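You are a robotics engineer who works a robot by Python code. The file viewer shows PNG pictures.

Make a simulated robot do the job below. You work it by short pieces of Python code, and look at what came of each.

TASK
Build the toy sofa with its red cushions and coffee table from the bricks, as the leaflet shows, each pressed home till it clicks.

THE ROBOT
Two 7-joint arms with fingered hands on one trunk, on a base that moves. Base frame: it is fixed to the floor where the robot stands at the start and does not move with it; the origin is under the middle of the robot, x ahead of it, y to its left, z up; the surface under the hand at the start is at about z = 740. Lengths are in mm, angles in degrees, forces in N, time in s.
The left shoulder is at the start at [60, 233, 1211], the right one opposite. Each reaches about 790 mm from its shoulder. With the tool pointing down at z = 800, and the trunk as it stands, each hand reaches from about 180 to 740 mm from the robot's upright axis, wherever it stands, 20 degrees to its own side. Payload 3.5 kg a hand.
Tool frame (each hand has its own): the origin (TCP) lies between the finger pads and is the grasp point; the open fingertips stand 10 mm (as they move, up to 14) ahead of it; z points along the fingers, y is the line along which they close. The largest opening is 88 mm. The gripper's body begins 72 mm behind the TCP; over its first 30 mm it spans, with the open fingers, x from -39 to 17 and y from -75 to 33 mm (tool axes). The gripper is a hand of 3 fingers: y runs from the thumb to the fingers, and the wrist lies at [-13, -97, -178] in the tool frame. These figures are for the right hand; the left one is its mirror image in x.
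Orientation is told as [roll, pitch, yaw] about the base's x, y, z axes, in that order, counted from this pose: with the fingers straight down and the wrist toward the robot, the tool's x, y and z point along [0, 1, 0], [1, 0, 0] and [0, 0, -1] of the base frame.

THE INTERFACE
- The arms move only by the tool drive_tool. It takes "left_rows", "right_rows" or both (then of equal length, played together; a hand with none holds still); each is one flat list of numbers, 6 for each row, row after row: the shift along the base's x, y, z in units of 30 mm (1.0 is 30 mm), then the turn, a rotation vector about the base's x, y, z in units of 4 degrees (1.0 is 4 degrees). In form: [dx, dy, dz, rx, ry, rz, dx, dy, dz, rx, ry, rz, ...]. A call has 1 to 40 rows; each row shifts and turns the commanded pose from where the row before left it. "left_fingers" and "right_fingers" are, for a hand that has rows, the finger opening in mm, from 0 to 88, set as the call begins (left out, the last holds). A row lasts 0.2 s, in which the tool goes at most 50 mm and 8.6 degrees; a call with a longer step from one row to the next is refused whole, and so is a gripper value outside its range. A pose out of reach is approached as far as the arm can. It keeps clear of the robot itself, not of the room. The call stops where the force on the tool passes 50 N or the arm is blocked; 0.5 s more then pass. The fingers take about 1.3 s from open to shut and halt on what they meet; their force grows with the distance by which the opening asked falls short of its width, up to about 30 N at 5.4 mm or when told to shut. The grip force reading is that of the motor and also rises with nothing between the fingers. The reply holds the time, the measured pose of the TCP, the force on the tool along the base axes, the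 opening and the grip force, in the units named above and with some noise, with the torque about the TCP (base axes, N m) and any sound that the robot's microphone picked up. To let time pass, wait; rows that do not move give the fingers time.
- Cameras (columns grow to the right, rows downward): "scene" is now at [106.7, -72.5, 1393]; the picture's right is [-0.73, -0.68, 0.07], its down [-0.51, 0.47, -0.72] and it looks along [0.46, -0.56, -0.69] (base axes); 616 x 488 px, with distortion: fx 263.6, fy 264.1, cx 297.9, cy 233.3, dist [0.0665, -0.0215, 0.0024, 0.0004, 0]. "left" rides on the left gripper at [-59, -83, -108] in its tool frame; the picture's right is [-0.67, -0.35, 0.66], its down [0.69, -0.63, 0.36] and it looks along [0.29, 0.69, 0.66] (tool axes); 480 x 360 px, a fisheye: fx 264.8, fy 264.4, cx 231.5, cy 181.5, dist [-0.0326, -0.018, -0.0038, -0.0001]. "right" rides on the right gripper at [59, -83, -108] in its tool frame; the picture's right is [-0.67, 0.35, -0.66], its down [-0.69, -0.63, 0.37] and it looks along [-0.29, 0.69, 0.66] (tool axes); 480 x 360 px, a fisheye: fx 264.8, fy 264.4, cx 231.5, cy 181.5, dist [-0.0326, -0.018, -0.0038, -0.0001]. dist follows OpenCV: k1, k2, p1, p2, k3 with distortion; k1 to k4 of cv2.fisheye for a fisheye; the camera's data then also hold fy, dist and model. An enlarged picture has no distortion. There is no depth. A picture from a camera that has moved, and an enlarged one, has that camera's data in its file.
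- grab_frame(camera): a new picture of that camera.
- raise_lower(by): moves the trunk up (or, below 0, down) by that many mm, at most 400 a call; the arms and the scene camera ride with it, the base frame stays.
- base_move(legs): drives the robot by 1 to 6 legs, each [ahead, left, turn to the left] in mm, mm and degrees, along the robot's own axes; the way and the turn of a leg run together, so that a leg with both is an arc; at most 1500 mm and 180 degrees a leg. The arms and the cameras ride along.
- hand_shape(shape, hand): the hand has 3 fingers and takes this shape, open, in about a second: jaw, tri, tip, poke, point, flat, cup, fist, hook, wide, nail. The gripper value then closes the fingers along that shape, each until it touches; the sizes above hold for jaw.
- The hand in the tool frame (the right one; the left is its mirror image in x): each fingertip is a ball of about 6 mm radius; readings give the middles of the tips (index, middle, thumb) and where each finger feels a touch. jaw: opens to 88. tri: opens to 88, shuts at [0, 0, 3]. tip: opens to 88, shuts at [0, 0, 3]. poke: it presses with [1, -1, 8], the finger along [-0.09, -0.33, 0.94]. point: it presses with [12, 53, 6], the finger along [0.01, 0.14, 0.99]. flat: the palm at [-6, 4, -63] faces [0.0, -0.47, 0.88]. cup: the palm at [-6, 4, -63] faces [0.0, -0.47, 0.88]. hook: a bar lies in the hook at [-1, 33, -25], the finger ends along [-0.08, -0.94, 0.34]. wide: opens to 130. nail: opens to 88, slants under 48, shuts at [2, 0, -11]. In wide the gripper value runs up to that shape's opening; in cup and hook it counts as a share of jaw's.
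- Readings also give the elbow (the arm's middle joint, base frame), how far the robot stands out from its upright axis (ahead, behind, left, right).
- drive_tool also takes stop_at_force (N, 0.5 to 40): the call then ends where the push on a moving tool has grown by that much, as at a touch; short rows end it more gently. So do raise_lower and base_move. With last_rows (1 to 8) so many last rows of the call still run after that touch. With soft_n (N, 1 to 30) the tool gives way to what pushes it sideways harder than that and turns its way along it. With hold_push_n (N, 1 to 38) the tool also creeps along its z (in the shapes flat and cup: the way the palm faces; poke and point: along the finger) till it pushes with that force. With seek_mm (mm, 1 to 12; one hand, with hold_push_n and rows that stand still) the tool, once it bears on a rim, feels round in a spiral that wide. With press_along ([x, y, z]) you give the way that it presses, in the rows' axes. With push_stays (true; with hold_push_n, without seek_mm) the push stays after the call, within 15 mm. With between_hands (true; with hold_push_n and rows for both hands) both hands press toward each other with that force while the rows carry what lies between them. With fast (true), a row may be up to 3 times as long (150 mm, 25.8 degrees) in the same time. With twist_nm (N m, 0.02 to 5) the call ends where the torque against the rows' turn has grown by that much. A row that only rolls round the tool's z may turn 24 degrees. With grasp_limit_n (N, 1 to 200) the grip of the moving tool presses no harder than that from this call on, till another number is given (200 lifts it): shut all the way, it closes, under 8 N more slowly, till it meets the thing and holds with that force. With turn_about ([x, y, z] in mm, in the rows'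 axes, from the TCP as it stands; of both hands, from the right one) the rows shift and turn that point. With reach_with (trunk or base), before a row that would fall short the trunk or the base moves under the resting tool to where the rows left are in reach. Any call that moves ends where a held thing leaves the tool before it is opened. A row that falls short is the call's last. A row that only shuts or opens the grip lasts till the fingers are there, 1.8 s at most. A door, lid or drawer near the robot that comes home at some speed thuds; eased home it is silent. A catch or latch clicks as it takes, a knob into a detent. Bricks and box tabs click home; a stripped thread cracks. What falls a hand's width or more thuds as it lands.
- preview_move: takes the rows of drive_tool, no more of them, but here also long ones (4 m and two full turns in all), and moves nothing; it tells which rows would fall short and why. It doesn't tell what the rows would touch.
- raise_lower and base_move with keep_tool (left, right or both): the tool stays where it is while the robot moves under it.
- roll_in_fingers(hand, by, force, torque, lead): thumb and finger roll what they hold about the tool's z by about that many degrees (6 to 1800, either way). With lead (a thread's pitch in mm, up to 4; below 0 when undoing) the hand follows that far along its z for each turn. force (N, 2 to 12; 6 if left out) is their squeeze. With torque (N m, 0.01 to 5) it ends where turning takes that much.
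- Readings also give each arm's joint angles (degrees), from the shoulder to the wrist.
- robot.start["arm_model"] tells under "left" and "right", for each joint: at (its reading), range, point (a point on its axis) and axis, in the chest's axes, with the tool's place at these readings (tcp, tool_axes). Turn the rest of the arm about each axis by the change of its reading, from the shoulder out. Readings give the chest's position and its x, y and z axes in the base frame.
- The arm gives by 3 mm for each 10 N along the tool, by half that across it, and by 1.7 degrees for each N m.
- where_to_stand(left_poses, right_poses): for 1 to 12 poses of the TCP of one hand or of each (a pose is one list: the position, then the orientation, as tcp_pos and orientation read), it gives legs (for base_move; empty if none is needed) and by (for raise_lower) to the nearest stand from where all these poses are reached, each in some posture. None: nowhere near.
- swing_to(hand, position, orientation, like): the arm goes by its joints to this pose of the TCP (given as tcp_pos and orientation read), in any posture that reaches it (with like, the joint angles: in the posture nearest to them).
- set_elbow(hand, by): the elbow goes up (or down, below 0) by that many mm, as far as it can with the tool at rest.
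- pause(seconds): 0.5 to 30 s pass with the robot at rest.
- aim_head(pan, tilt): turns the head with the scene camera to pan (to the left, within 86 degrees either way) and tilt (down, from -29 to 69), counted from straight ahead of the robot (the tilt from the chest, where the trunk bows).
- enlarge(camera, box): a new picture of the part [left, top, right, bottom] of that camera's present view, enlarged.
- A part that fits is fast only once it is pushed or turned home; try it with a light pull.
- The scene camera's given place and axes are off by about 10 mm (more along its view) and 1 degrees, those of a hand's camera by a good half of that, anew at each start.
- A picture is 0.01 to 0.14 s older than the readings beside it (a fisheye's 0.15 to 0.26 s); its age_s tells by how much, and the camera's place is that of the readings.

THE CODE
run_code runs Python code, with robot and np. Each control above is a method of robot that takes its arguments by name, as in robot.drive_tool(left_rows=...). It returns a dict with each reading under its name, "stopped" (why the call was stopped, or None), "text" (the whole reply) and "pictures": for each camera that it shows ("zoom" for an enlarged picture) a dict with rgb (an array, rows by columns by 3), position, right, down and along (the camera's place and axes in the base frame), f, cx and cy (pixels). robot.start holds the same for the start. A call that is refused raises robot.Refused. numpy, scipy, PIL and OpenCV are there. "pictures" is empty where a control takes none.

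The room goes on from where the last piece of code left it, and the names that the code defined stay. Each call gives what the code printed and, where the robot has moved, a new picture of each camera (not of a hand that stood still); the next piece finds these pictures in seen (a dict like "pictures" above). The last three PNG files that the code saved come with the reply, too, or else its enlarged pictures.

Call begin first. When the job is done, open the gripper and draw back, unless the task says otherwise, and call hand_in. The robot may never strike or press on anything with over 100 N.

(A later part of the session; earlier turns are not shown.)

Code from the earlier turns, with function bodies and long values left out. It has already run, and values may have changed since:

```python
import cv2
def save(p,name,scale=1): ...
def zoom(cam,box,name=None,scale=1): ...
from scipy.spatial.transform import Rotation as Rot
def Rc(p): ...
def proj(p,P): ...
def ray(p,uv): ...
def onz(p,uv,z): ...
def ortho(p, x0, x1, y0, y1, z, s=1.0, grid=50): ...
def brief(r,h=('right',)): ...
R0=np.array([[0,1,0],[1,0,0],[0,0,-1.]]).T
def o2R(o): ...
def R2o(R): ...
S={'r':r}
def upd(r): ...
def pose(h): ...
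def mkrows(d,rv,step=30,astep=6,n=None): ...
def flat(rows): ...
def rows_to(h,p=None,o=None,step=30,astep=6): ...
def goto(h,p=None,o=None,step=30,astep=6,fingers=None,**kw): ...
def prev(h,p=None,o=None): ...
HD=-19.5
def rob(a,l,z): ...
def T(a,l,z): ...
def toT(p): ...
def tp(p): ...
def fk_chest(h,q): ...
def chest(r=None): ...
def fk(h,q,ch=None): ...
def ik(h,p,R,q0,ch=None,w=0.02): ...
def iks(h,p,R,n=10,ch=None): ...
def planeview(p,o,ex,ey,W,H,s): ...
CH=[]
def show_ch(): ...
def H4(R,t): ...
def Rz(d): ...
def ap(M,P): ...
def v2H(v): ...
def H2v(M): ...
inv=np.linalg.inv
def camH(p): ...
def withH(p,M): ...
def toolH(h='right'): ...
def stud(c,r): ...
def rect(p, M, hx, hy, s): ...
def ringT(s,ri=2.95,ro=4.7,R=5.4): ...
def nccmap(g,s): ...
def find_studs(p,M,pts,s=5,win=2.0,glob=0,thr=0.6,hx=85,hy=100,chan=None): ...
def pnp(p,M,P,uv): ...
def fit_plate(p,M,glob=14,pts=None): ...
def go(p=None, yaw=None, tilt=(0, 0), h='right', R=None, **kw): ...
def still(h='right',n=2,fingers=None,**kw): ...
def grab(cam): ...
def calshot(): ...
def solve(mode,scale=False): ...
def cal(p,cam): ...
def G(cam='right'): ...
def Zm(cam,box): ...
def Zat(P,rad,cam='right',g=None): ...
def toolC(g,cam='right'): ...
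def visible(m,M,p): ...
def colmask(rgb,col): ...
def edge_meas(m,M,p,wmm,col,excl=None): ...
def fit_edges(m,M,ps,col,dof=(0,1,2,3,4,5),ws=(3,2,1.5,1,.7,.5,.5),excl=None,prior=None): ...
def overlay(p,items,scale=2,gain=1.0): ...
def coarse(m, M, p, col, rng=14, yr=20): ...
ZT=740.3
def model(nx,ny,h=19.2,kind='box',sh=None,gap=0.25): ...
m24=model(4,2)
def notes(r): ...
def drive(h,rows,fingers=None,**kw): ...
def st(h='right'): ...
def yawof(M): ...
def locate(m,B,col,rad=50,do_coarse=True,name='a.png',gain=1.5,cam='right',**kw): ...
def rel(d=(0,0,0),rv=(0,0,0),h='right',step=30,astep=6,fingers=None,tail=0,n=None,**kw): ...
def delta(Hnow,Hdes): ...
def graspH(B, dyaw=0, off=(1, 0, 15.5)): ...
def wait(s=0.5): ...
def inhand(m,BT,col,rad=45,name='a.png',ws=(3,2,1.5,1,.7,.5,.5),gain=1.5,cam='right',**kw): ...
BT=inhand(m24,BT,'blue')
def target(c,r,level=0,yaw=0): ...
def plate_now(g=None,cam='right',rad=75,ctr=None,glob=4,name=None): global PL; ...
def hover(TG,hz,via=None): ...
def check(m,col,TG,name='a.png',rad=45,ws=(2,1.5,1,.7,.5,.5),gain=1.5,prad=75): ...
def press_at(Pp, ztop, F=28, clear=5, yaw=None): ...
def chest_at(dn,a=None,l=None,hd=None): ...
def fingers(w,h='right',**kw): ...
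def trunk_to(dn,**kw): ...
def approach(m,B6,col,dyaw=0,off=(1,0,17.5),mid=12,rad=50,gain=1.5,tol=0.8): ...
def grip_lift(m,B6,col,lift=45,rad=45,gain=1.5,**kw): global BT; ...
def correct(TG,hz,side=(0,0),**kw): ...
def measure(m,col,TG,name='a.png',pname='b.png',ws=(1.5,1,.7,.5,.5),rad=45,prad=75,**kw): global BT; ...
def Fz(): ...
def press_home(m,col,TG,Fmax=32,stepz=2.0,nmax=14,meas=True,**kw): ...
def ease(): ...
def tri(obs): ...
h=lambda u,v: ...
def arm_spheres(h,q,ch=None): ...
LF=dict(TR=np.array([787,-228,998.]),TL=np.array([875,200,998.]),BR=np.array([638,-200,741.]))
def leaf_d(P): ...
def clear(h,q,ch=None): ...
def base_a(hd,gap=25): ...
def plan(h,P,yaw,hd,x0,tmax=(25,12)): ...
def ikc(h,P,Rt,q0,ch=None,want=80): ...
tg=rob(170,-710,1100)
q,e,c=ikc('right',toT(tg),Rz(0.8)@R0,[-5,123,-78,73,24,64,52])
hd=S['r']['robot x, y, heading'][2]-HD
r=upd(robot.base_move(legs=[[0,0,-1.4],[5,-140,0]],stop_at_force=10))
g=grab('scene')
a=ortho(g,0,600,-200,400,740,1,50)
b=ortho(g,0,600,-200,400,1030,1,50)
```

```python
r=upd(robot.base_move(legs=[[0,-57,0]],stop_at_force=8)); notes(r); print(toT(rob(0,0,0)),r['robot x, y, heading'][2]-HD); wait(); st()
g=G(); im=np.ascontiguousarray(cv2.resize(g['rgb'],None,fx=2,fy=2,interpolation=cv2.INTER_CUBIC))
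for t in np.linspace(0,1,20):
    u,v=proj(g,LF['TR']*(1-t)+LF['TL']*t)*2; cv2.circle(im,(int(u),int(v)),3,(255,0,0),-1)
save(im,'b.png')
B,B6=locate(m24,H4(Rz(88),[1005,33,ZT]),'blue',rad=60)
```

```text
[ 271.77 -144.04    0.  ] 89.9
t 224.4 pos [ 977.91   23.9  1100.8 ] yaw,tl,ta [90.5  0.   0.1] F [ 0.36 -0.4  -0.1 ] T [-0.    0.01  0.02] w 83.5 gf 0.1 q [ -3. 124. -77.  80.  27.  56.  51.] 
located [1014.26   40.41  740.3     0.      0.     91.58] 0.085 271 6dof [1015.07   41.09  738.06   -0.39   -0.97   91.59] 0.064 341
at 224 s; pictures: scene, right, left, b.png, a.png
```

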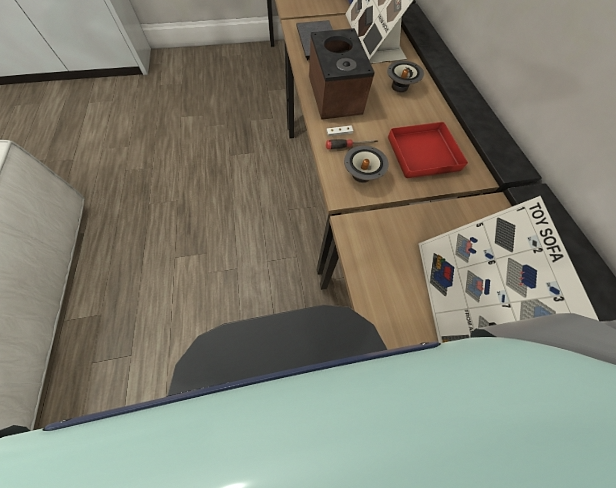

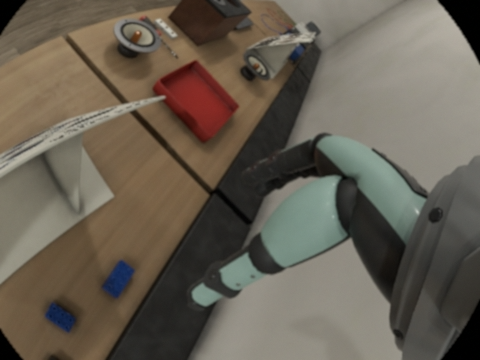

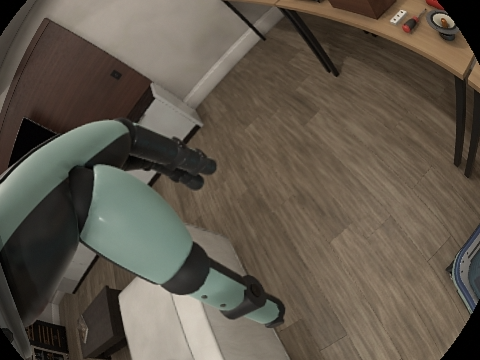

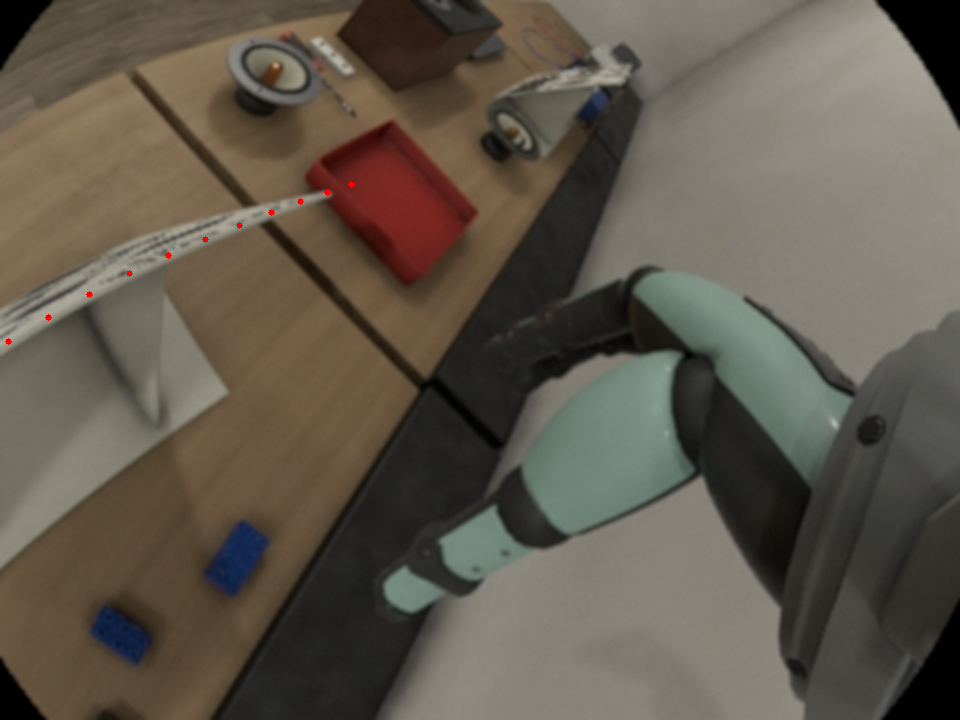

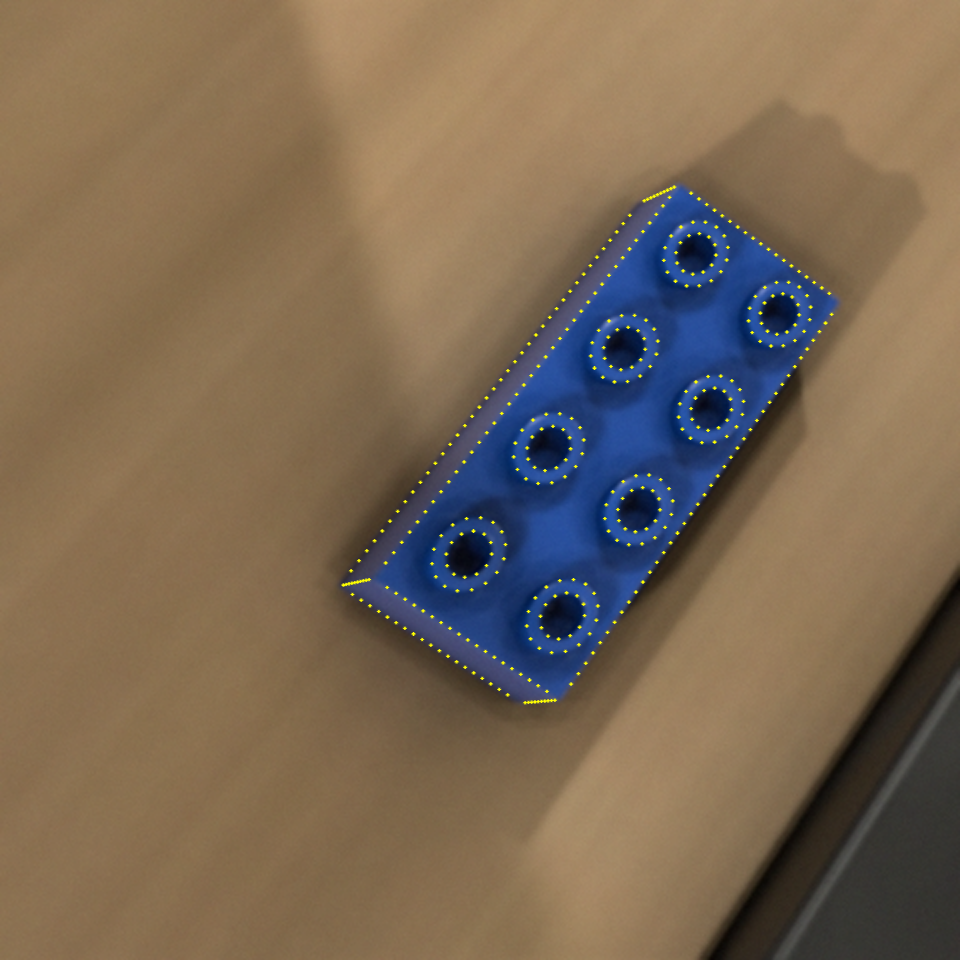

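```python
CHT=np.array([[-c[0][0],(Rz(-c[3][2])@c[1])[0],c[1][2],np.degrees(np.arcsin(-c[2][2,0]))] for c in CH])
CP=[np.polyfit(CHT[:,0],CHT[:,k],3) for k in (1,2,3)]
for dn in (180,200,220,240,260):
  for ty in (0,5):
    ch=chest_at(dn); Rt=Rz(91.6)@Rot.from_rotvec([0,ty,0],degrees=True).as_matrix()@R0
    q,e,c=ikc('right',np.array([1014,40,758.]),Rt,[-1,92,-72,53,17,50,54],ch); print(dn,ty,q.round(),round(e,1),round(c),toT(fk('right',q,ch)[2][3]).round())
```

```text
180 0 [-20.  99. -52.  57.  24.  60.  45.] 2.9 43 [ 811.  -81. 1123.]
180 5 [-17. 101. -54.  58.  18.  57.  52.] 2.0 45 [ 811.  -73. 1129.]
200 0 [ -8.  96. -64.  54.  23.  59.  46.] 2.9 44 [ 813.  -84. 1124.]
200 5 [ -5.  98. -66.  55.  17.  56.  53.] 1.9 47 [ 812.  -77. 1130.]
220 0 [ -1.  92. -72.  50.  22.  59.  46.] 3.4 44 [ 812.  -85. 1124.]
220 5 [  2.  94. -74.  51.  16.  55.  53.] 2.2 47 [ 812.  -78. 1130.]
240 0 [  3.  88. -77.  45.  22.  59.  47.] 4.7 42 [ 810.  -86. 1123.]
240 5 [  6.  90. -79.  46.  16.  56.  54.] 3.1 46 [ 811.  -79. 1129.]
260 0 [  6.  84. -81.  39.  21.  60.  47.] 7.7 39 [ 806.  -87. 1120.]
260 5 [  9.  85. -83.  40.  15.  56.  54.] 5.1 43 [ 807.  -79. 1126.]
at 224 s; pictures: none, as the robot has not moved
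```

```python
def cl():
    c=clear('right',S['r']['right_joint angles']); print('   clearance',round(c.min()),c.argmin(),'elbow',toT(S['r']['right_elbow']),'z',toolH()[2,3],np.round(S['r']['right_joint angles']),S['r']['trunk travel left (down, up)']); return c.min()
go((1014,40,1100),91.6,fingers=88); cl()
for dn in (330,270,205):
    trunk_to(dn); 
    if cl()<50: break
st()
```

```text
clearance 126 15 elbow [ 791.92 -119.82 1426.4 ] z 1097.6 [ -4. 117. -71.  66.  15.  61.  59.] [-392.0, 62.0]
[-330.0, 124.0] [  -0.87  -16.11 1254.5 ] 2.4931531089445276 [393.0, 260.0, 523.0, 816.0] [-110.01  184.25 1213.4 ] [1013.52   42.88 1037.2 ]
   clearance 127 15 elbow [ 789.36 -103.01 1370.9 ] z 1037.2 [ -6. 118. -72.  66.  20.  64.  55.] [-330.0, 124.0]
[-270.0, 184.0] [   0.02   -1.26 1195.2 ] 5.272922149462854 [393.0, 260.0, 512.0, 817.0] [-110.23  184.27 1153.4 ] [1013.31   42.27  978.6 ]
   clearance 126 15 elbow [ 784.71  -84.19 1311.9 ] z 978.6 [ -7. 119. -74.  67.  25.  67.  50.] [-270.0, 184.0]
[-205.0, 249.0] [  -1.13   21.45 1127.2 ] 9.532091452757896 [393.0, 260.0, 518.0, 818.0] [-109.18  185.49 1089.3 ] [1014.55   42.08  912.1 ]
   clearance 101 23 elbow [ 784.67  -54.71 1246.2 ] z 912.1 [ -6. 120. -79.  68.  30.  73.  43.] [-205.0, 249.0]
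t 229.2 pos [1014.55   42.08  912.1 ] yaw,tl,ta [91.5  -0.11 -0.2 ] F [-0.32 -0.01  0.1 ] T [-0.02 -0.01  0.01] w 87.7 gf 0.2 q [ -6. 120. -79.  68.  30.  73.  43.]
at 229 s; pictures: scene, right, left
```

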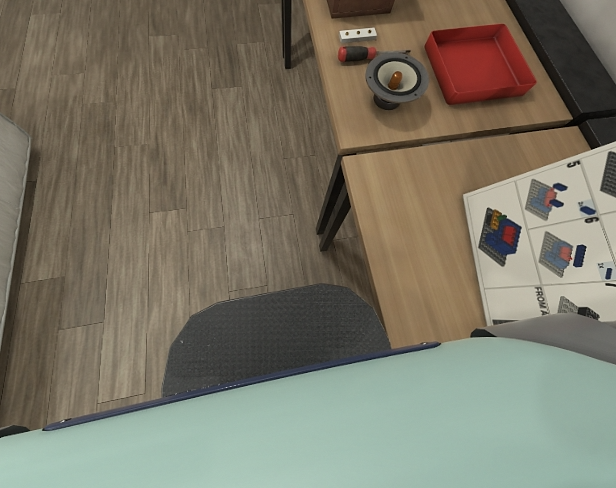

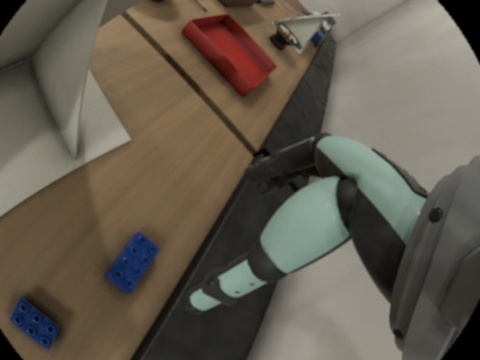

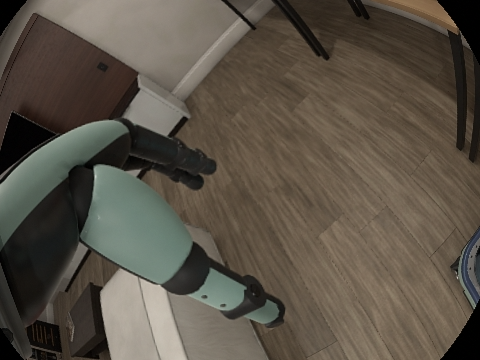

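```python
for zz in (880,850,820,795):
    r=go((1014,41,zz),91.6,step=15,stop_at_force=5)
    if cl()<45 or r['stopped']: break
wait(); st()
B,B6=locate(m24,B,'blue',do_coarse=False)
```

```text
clearance 98 23 elbow [ 794.    -61.59 1221.6 ] z 879.7 [ -6. 116. -78.  66.  31.  70.  42.] [-205.0, 249.0]
   clearance 102 23 elbow [ 801.65  -66.41 1201.6 ] z 848.4 [ -5. 111. -77.  64.  30.  67.  42.] [-205.0, 249.0]
   clearance 87 10 elbow [ 807.93  -69.17 1182.1 ] z 820.5 [ -4. 107. -76.  62.  29.  65.  43.] [-205.0, 249.0]
   clearance 70 9 elbow [ 807.93  -74.27 1163.2 ] z 795.8 [ -3. 103. -75.  59.  28.  63.  44.] [-205.0, 249.0]
t 236.6 pos [1014.38   41.06  796.1 ] yaw,tl,ta [91.3  0.1  0.1] F [-0.58  0.43  0.6 ] T [-0.03  0.01  0.02] w 87.7 gf 0.1 q [ -3. 103. -75.  59.  29.  63.  43.] 
located [1013.81   38.76  740.3     0.      0.     91.61] 0.067 325 6dof [1014.18   39.08  739.89   -0.29   -0.6    91.65] 0.062 349
at 237 s; pictures: scene, right, a.png
```

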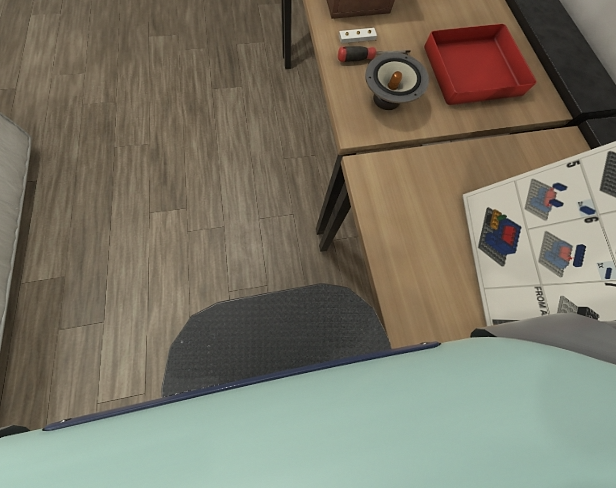

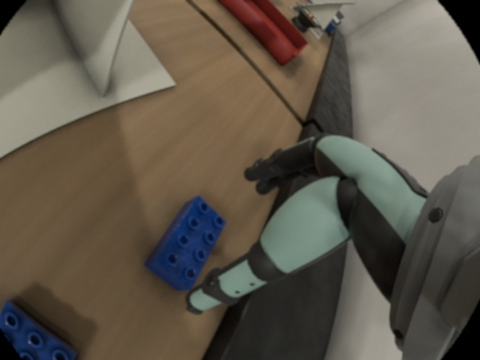

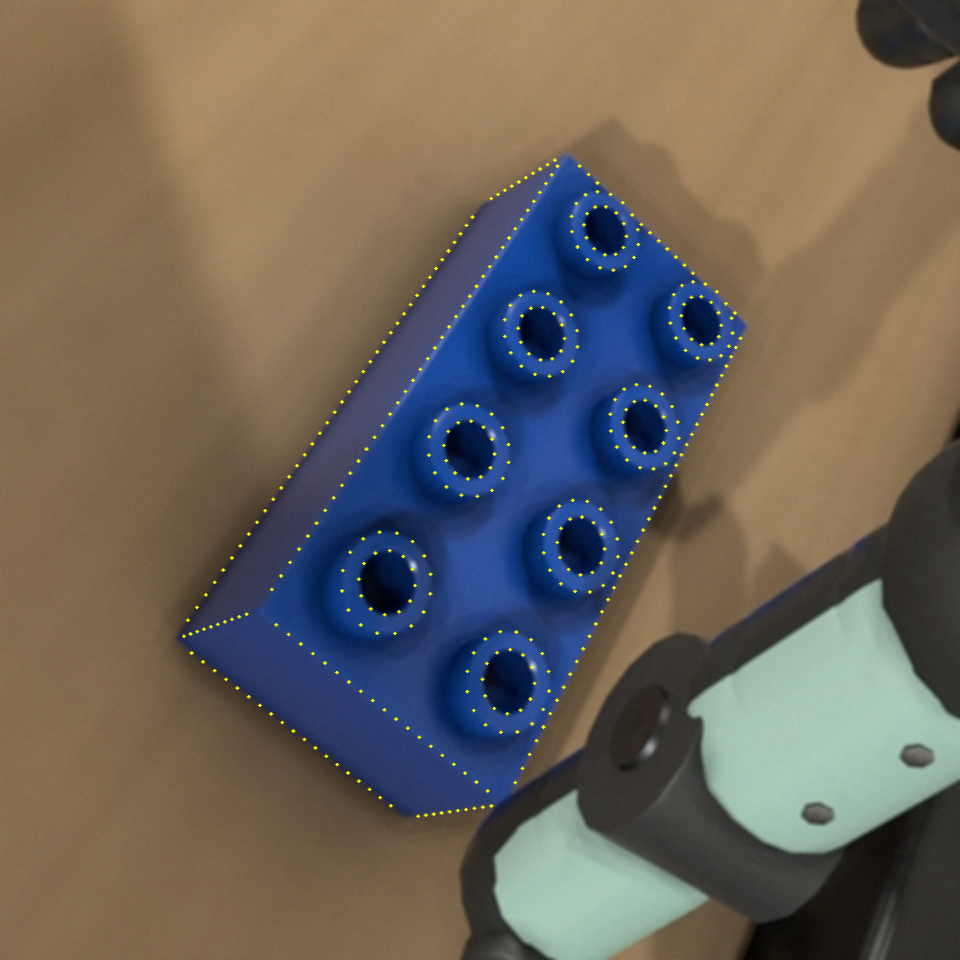

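```python
_inhand=inhand
def inhand(m,BT,col,rad=45,name='a.png',ws=(3,2,1.5,1,.7,.5,.5),gain=1.5,cam='right',multi=False,**kw):
    g=G(cam); Ht=toolC(g,cam); z=Zat(ap(Ht@BT,[0,0,10]),rad,cam,g)
    best=fit_edges(m,Ht@BT,z,col,ws=ws,**kw)
    if multi or best[1]>0.075:
        rs=np.random.RandomState(1)
        for i in range(8):
            M0=(best[0] if i%2 else Ht@BT)@v2H(np.r_[rs.randn(3)*1.2,rs.randn(3)*1.5]); c=fit_edges(m,M0,z,col,ws=(2,1.5,1,.7,.5,.5),**kw)
            if c[2]>best[2]+3: best=c
    B6,e,n=best; BT2=inv(Ht)@B6
    v=np.r_[R0@BT2[:3,3],Rot.from_matrix(R0@BT2[:3,:3]).as_euler('zyx',degrees=True)[::-1]]
    print('in hand (y,x,up | rot):',v,round(e,3),n); S['z']=z; S['g']=g
    if name: save(overlay(z,[(m,B6)],2,gain),name)
    return BT2
B6=approach(m24,B6,'blue'); cl()
grip_lift(m24,B6,'blue',lift=50); cl()
```

```text
located [1014.13   39.19  739.89   -0.29   -0.6    91.57] 0.085 237 6dof [1014.44   39.86  739.     -0.19   -0.51   91.56] 0.057 285
  to go [  0.24   0.6  -12.83] [-0.07 -0.22 -0.15]
located [1013.03   41.38  739.     -0.19   -0.51   91.91] 0.123 193 6dof [1012.42   40.06  740.51   -0.27   -0.5    91.73] 0.051 298
  to go [-0.08  0.55  0.37] [ 0.11  0.17 -0.16]
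t 241.1 pos [1012.77   39.01  756.  ] yaw,tl,ta [91.8  -0.2   0.01] F [-0.72 -0.36  0.6 ] T [-0.01 -0.01  0.  ] w 87.7 gf 0.1 q [ -2.  97. -74.  54.  27.  60.  43.] 
   clearance 45 9 elbow [ 811.04  -80.06 1130.4 ] z 756.0 [ -2.  97. -74.  54.  27.  60.  43.] [-205.0, 249.0]
t 243.6 pos [1012.68   38.97  755.9 ] yaw,tl,ta [91.8  -0.2   0.01] F [0.63 0.33 0.6 ] T [-0.01  0.03 -0.03] w 50.5 gf 29.5 q [ -2.  97. -74.  54.  27.  60.  43.] 
[[4.4, 32.9, 2.7], [-10.5, 32.8, 2.9], [-0.1, -30.6, 3.2]] [[3.8, 35.3, 4.2], [-10.0, 36.6, 2.9], [0.8, -34.1, 2.8]]
t 245.6 pos [1011.37   39.68  805.4 ] yaw,tl,ta [91.8  -0.2   0.01] F [-0.28 -0.42 -0.8 ] T [0.   0.02 0.  ] w 50.3 gf 30.0 q [ -5. 105. -74.  62.  30.  62.  42.] 
in hand (y,x,up | rot): [  2.29  -2.1  -17.26  -0.96  -0.37   1.12] 0.068 271
   clearance 78 9 elbow [ 808.68  -72.2  1172.  ] z 805.4 [ -5. 105. -74.  62.  30.  62.  42.] [-205.0, 249.0]
at 246 s; pictures: scene, right, a.png
```

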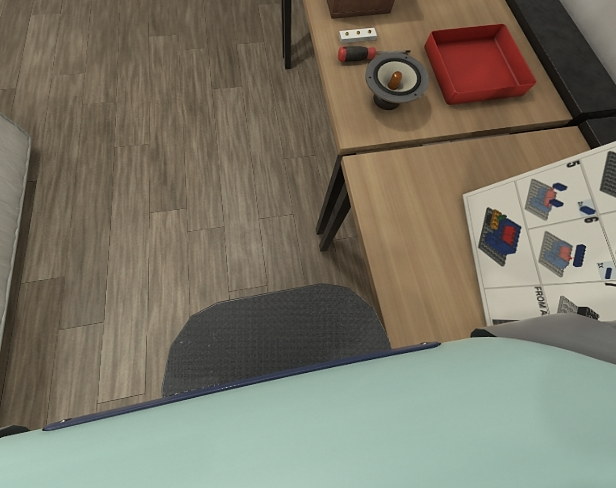

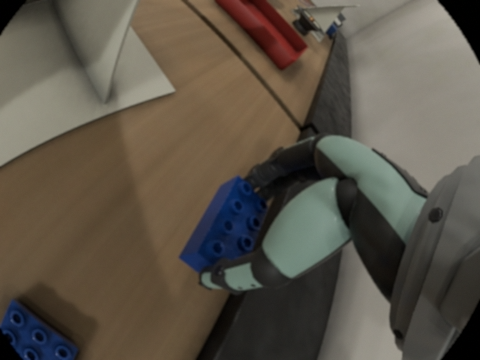

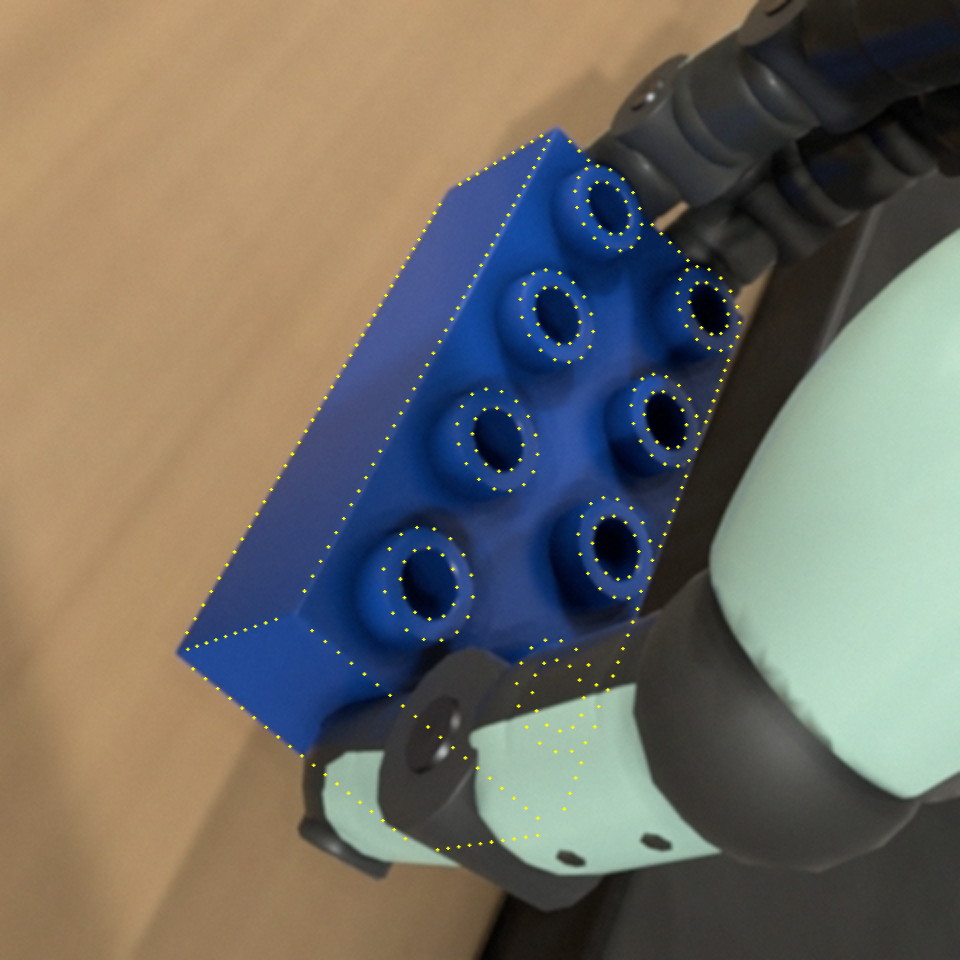

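```python
for zz in (860,912):
    go((1012,40,zz),91.6,step=20); cl()
trunk_to(390); cl()
r=upd(robot.base_move(legs=[[0,10,0],[-250,0,0]],stop_at_force=8)); notes(r); print(toT(rob(0,0,0)),r['robot x, y, heading'][2]-HD); wait(); st(); cl()
print(prev('right',T(860,-400,1050),[0,0,HD+50]))
ch=chest_at(240)
for P,y in [((860,-400,758),50),((860,-400,758),70),((1003,-180,758),75),((1003,-180,758),90),((880,-300,758),70)]:
    q,e,c=ikc('right',np.array(P,float),Rz(y)@R0,S['r']['right_joint angles'],ch); print(P,y,q.round(),round(e,1),round(c))
```

```text
clearance 95 23 elbow [ 798.46  -63.09 1217.5 ] z 861.2 [ -7. 114. -76.  66.  32.  67.  42.] [-205.0, 249.0]
   clearance 100 23 elbow [ 784.39  -54.81 1243.3 ] z 911.9 [ -8. 120. -79.  68.  32.  74.  41.] [-205.0, 249.0]
[-390.0, 64.0] [  -0.32  -25.15 1314.8 ] 0.721945925413371 [393.0, 260.0, 536.0, 814.0] [-109.45  184.76 1271.5 ] [1013.24   39.49 1096.2 ]
   clearance 128 15 elbow [ 789.93 -116.29 1427.4 ] z 1096.2 [ -8. 117. -69.  66.  18.  62.  57.] [-390.0, 64.0]
[ 263.17 -392.67    0.  ] 89.9
t 256.6 pos [1004.47 -215.56 1096.  ] yaw,tl,ta [91.4 -0.2  0.2] F [0.75 0.27 0.6 ] T [-0.02 -0.02 -0.02] w 49.2 gf 30.2 q [ -8. 117. -69.  66.  18.  62.  57.] 
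   clearance 136 15 elbow [ 779.16 -369.29 1429.8 ] z 1096.0 [ -8. 117. -69.  66.  18.  62.  57.] [-389.0, 65.0]
every row is in reach
right fingertips at the last pose, as now bent (base frame): [[705.0, -640.0, 1047.0], [712.0, -651.0, 1047.0], [647.0, -678.0, 1047.0]]
(860, -400, 758) 50 [-21. 101. -86. 105.  96.  69.  -6.] 0.0 157
(860, -400, 758) 70 [-25. 100. -83.  97.  77.  71.  -8.] 0.0 146
(1003, -180, 758) 75 [ -2.  92. -65.  58.  31.  36.  60.] 0.0 93
(1003, -180, 758) 90 [  3.  87. -69.  45.  14.  54.  55.] 0.0 87
(880, -300, 758) 70 [-15. 105. -78.  99.  86.  52.  -1.] 0.0 75
at 257 s; pictures: scene, right, left
```

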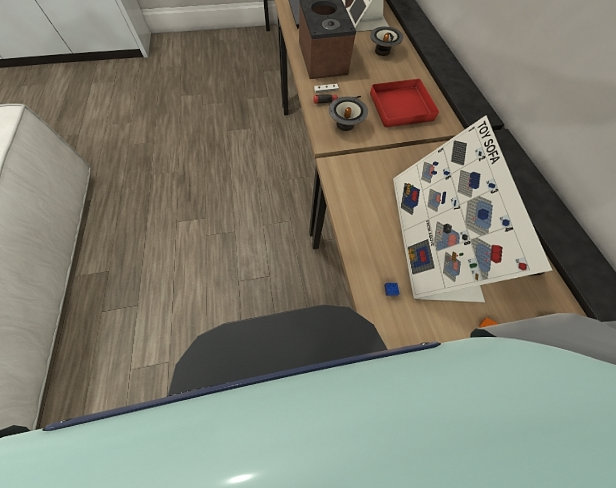

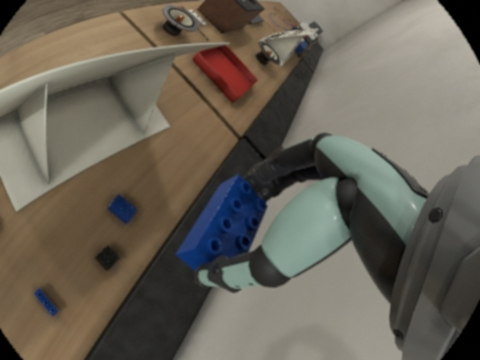

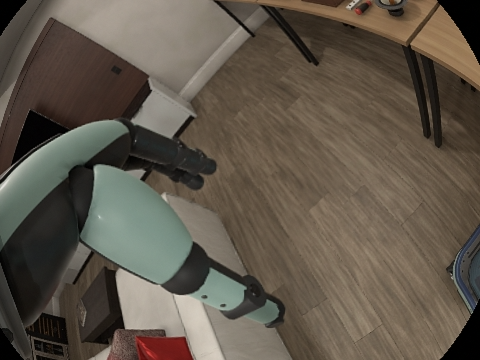

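```python
go((940,-400,1050),70); cl(); trunk_to(240); cl()
go((865,-410,820),55); wait(); cl(); st()
def set_down(m,col,yaw,xy,opening,rad=45):
    global BT
    BT=inhand(m,BT,col,rad=rad,ws=(1.5,1,.7,.5))
    Hd=H4(Rz(yaw),[xy[0],xy[1],ZT+6])@inv(BT); d,rv=delta(toolC(S['g']),Hd)
    rel(d,rv,step=12); r=rel([0,0,-14],step=1.5,stop_at_force=3); st()
    fingers(opening); rel([0,0,45],step=10); wait()
set_down(m24,'blue',55,(865,-410),82)
B24,_=locate(m24,H4(Rz(55),[865,-410,ZT]),'blue')
```

```text
clearance 209 21 elbow [ 770.25 -381.25 1452.  ] z 1051.0 [ -10.  122. -102.   95.   60.   70.   19.] [-389.0, 65.0]
[-240.0, 214.0] [  -2.32    5.97 1164.4 ] 6.96713520348549 [393.0, 264.0, 509.0, 715.0] [-118.29  -61.41 1124.6 ] [ 939.2  -397.91  902.6 ]
   clearance 203 21 elbow [ 782.5  -337.66 1276.3 ] z 902.6 [-19. 118. -99.  92.  60.  83.  13.] [-240.0, 214.0]
   clearance 182 21 elbow [ 793.12 -350.88 1242.  ] z 817.7 [-16. 111. -98. 109.  84.  75.  -3.] [-240.0, 214.0]
t 263.9 pos [ 865.61 -410.29  817.7 ] yaw,tl,ta [55.2  -0.14  0.03] F [-0.34 -0.54  0.7 ] T [-0.01 -0.   -0.01] w 48.9 gf 29.9 q [-16. 111. -98. 109.  84.  75.  -3.] 
in hand (y,x,up | rot): [  1.69  -0.7  -17.1   -0.09   0.1   -0.27] 0.064 272
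   >> stopped in row 7 (right hand): the force on the tool changed by as much as was asked; the commanded pose now lies on the row's line, as far along as the tool got
t 267.2 pos [ 865.66 -409.84  756.2 ] yaw,tl,ta [55.1  0.  -0. ] F [ 0.77 -0.37  0.  ] T [-0.02 -0.02 -0.02] w 49.0 gf 30.2 q [-14. 100. -96. 101.  89.  72.  -5.] stopped in row 7 (right hand): the force on the tool changed by as much as was asked; the commanded pose now lies on the row's line, as far along as the tool got
located [ 866.55 -410.2   740.3     0.      0.     55.64] 0.081 293 6dof [ 867.3  -410.02  739.41   -0.31   -0.49   55.76] 0.057 393
at 270 s; pictures: scene, right, left, a.png
```

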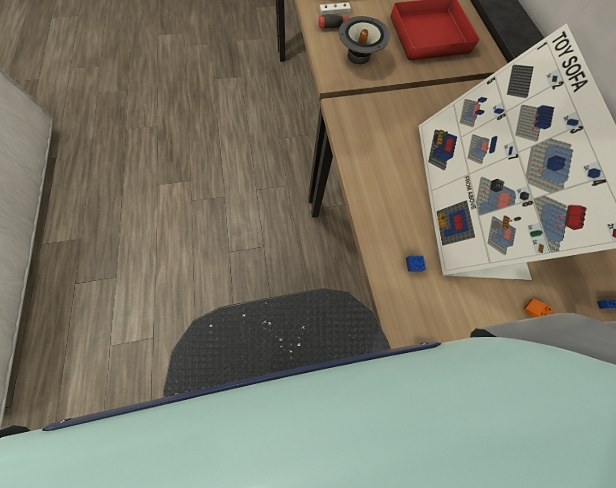

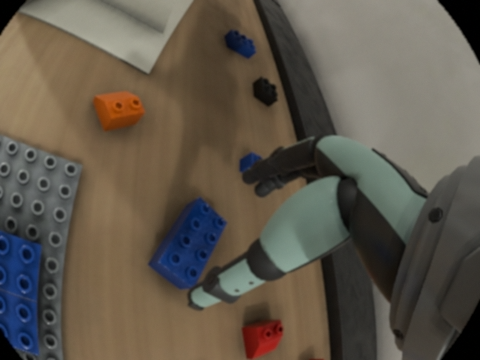

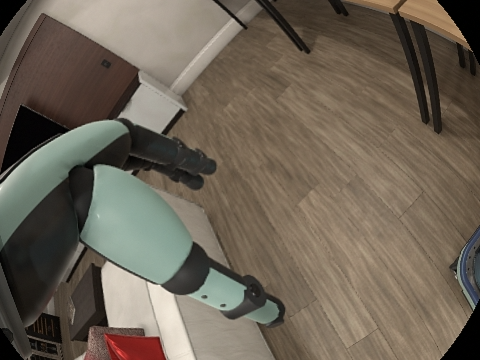

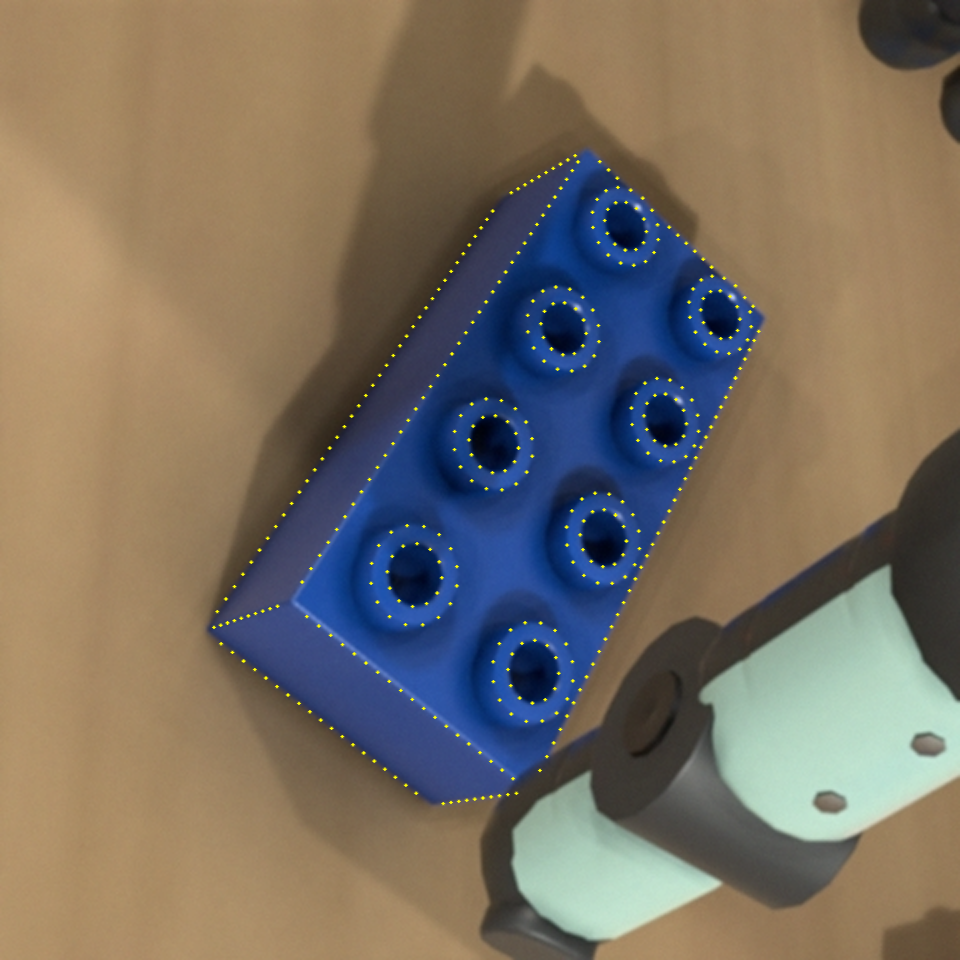

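```python
g=G(); print(onz(g,[[264,91]],752)); Pk=onz(g,[[264,91]],752)[0]
m22=model(2,2)
go((960,-330,850),70); cl()
go((Pk[0],Pk[1]-40,830),80,fingers=60); cl()
go((Pk[0],Pk[1],805),80); wait(); cl()
B,B6=locate(m22,H4(Rz(80),[Pk[0],Pk[1],ZT]),'black',rad=40,gain=2.2,yr=44)
```

```text
[[ 993.55 -186.44  752.  ]]
   clearance 162 23 elbow [ 786.78 -338.38 1258.  ] z 849.9 [-12. 114. -90.  88.  64.  63.  23.] [-241.0, 214.0]
   clearance 128 23 elbow [ 797.78 -337.98 1222.4 ] z 829.2 [ -4. 108. -77.  71.  44.  50.  44.] [-241.0, 214.0]
   clearance 117 10 elbow [ 799.19 -332.07 1195.9 ] z 807.8 [  2. 102. -75.  66.  36.  43.  53.] [-241.0, 214.0]
located [1000.13 -182.97  740.3     0.      0.     82.95] 0.084 200 6dof [1000.42 -182.66  739.79    0.03   -0.29   83.01] 0.054 206
at 275 s; pictures: scene, right, a.png
```

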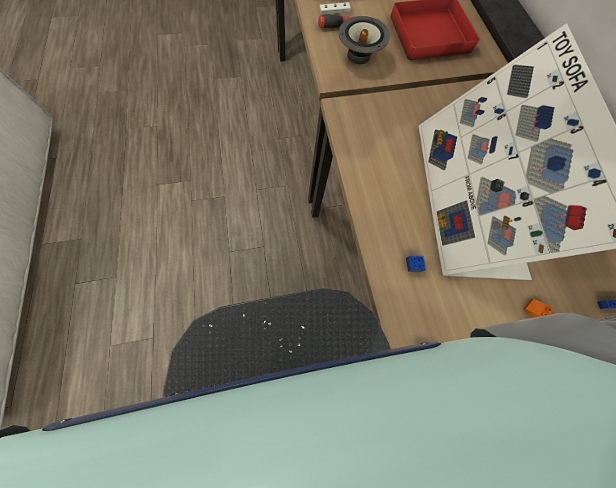

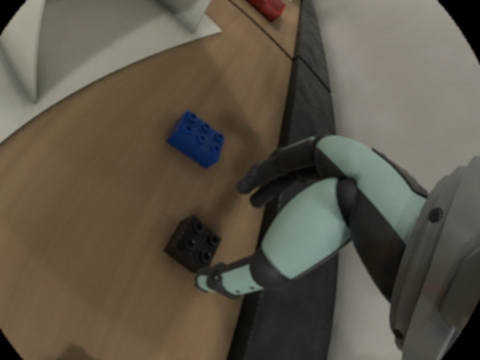

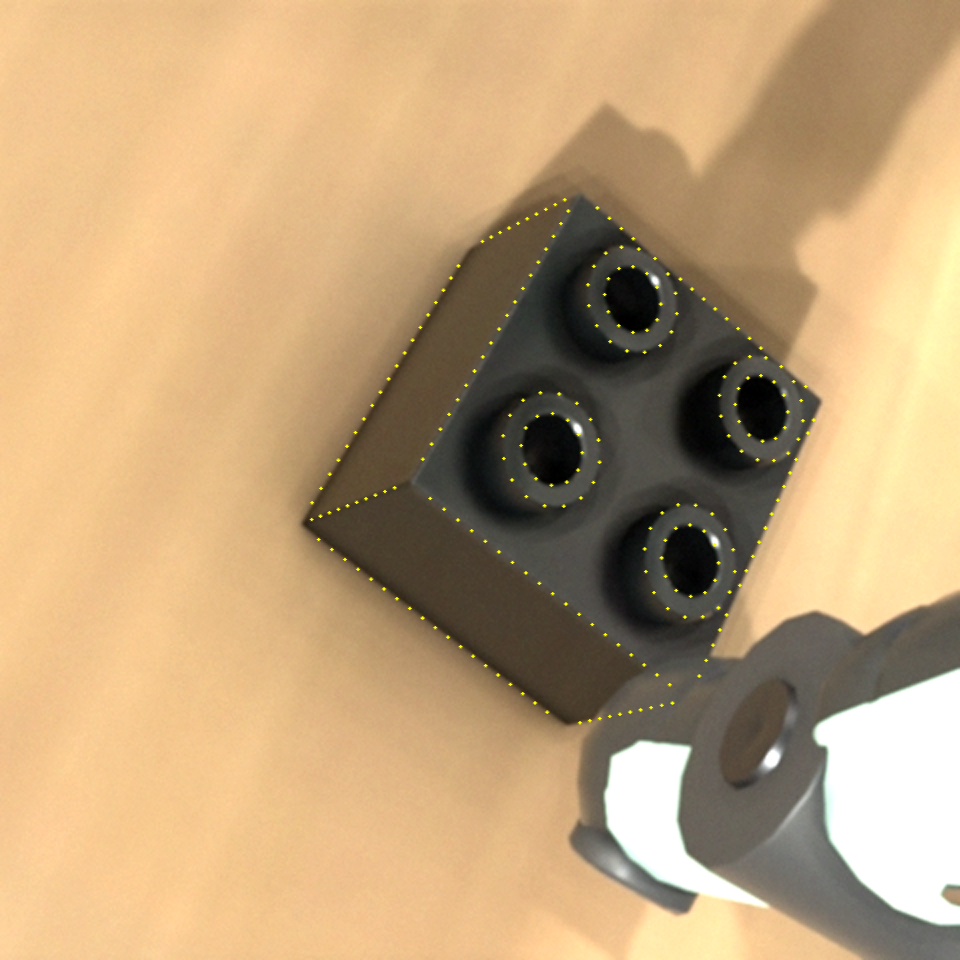

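```python
B6=approach(m22,B6,'black',rad=35,gain=2.2); cl()
grip_lift(m22,B6,'black',lift=60,rad=35,gain=2.2); cl()
```

```text
located [1001.59 -183.01  739.79    0.03   -0.29   83.09] 0.071 178 6dof [1001.72 -182.87  739.56   -0.05   -0.37   83.07] 0.063 189
  to go [ -1.08   0.94 -13.27] [0.13 0.05 0.48]
located [1000.82 -182.13  739.56   -0.05   -0.37   82.85] 0.098 156 6dof [1001.34 -181.46  738.67    0.01   -0.32   82.95] 0.071 181
  to go [ 0.07  0.38 -0.24] [ 0.18 -0.07 -0.15]
t 280.1 pos [1000.4  -182.21  757.3 ] yaw,tl,ta [83.    0.14 -0.29] F [-0.81 -0.39  0.  ] T [ 0.03 -0.01 -0.01] w 58.5 gf 0.0 q [  5.  91. -75.  53.  27.  46.  55.] 
   clearance 92 9 elbow [ 803.09 -330.8  1139.1 ] z 757.3 [  5.  91. -75.  53.  27.  46.  55.] [-241.0, 214.0]
t 283.4 pos [1000.31 -182.24  757.7 ] yaw,tl,ta [83.    0.04 -0.3 ] F [0.4  0.67 0.2 ] T [ 0.01 -0.01 -0.02] w 18.6 gf 29.9 q [  5.  91. -75.  53.  27.  46.  55.] 
[[12.8, 9.3, 2.3], [-9.5, 16.1, 4.1], [-5.8, -16.1, 2.2]] [[13.2, 11.2, 1.8], [-8.8, 19.0, 3.7], [-7.0, -19.8, 2.0]]
t 285.5 pos [ 998.87 -182.97  817.4 ] yaw,tl,ta [83.    0.04 -0.3 ] F [-0.03  0.09  0.8 ] T [ 0.    0.   -0.01] w 20.5 gf 29.8 q [  2. 102. -74.  64.  30.  46.  55.] 
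in hand (y,x,up | rot): [  1.34  -1.6  -18.12   3.83   0.55 -13.18] 0.069 140
   clearance 122 10 elbow [ 802.65 -331.38 1198.6 ] z 817.4 [  2. 102. -74.  64.  30.  46.  55.] [-241.0, 214.0]
at 286 s; pictures: scene, right, a.png
```

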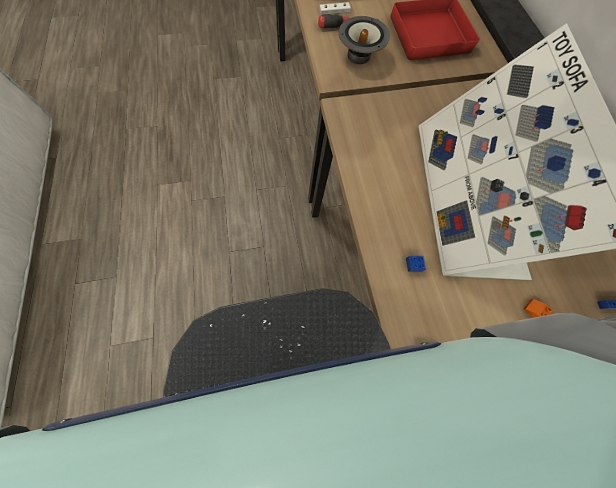

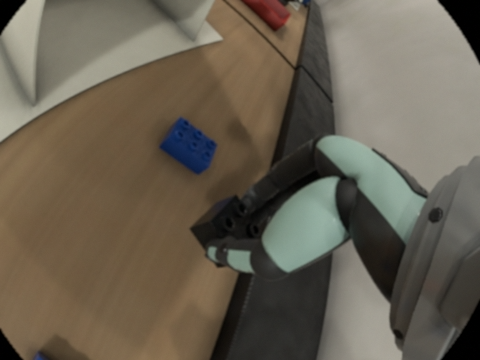

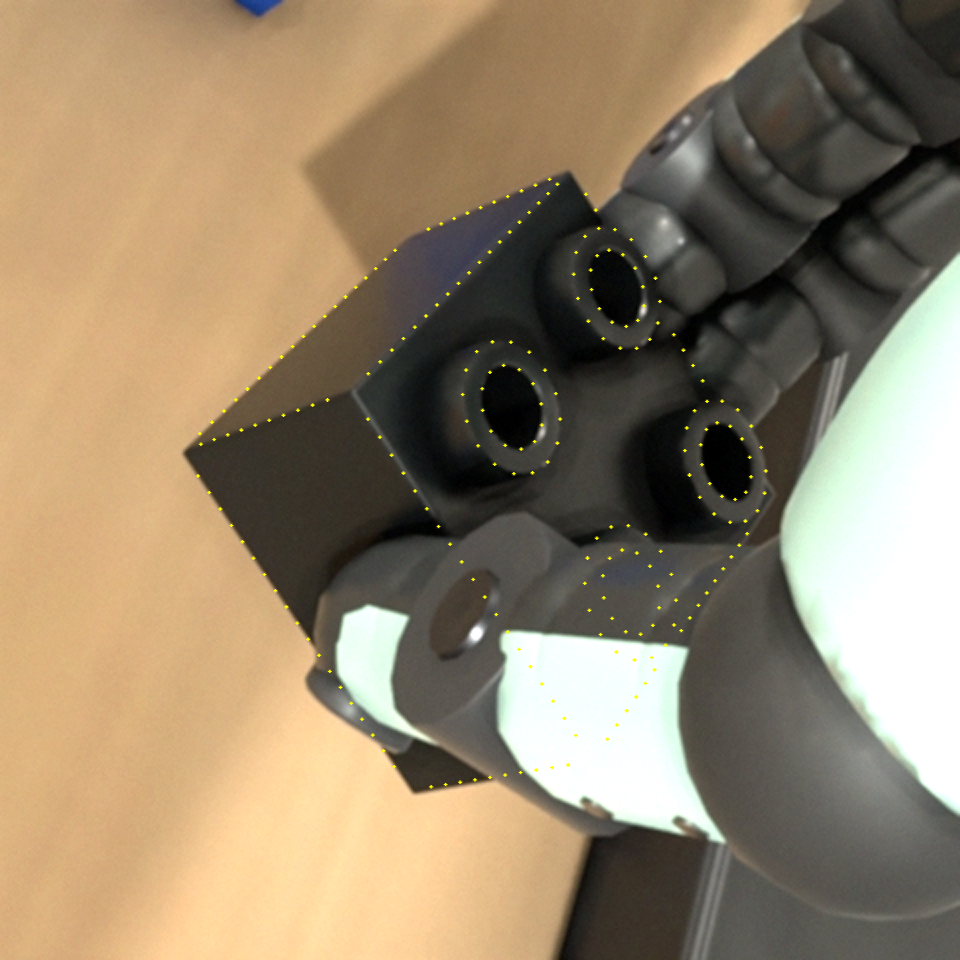

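```python
go((960,-330,830),75); cl(); go((835,-545,815),70); wait(); cl(); st(); print(S['r']['right_fingertips'])
set_down(m22,'black',58,(835,-545),60,rad=35)
BK,_=locate(m22,H4(Rz(58),[835,-545,ZT]),'black',rad=40,gain=2.2)
```

```text
clearance 172 10 elbow [ 794.45 -346.27 1235.2 ] z 830.5 [-17. 110. -84.  83.  61.  65.  20.] [-241.0, 214.0]
   clearance 202 5 elbow [ 795.71 -417.22 1175.  ] z 814.1 [ -33.   92. -100.   90.   61.  102.  -18.] [-241.0, 214.0]
t 290.8 pos [ 835.5  -543.37  814.1 ] yaw,tl,ta [69.9   0.38  0.14] F [-0.76  0.05  0.  ] T [ 0.01 -0.03 -0.01] w 19.9 gf 30.0 q [ -33.   92. -100.   90.   61.  102.  -18.] 
[[1.7, 14.8, 2.3], [-11.1, 16.5, 2.1], [0.6, -20.1, 1.8]]
in hand (y,x,up | rot): [  0.12  -4.52 -18.92  -0.31   1.91  -9.76] 0.066 134
   >> stopped in row 8 (right hand): the force on the tool changed by as much as was asked; the commanded pose now lies on the row's line, as far along as the tool got
t 294.5 pos [ 832.23 -544.32  757.3 ] yaw,tl,ta [67.61 -0.63  1.79] F [ 0.95 -0.3   0.5 ] T [-0.01 -0.01  0.  ] w 20.0 gf 30.0 q [-31.  84. -98.  83.  67.  98. -17.] stopped in row 8 (right hand): the force on the tool changed by as much as was asked; the commanded pose now lies on the row's line, as far along as the tool got
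located [ 835.64 -546.6   740.3     0.      0.     63.52] 0.083 173 6dof [ 836.46 -546.02  739.15    0.16   -0.54   63.5 ] 0.048 198
at 299 s; pictures: scene, right, a.png
```

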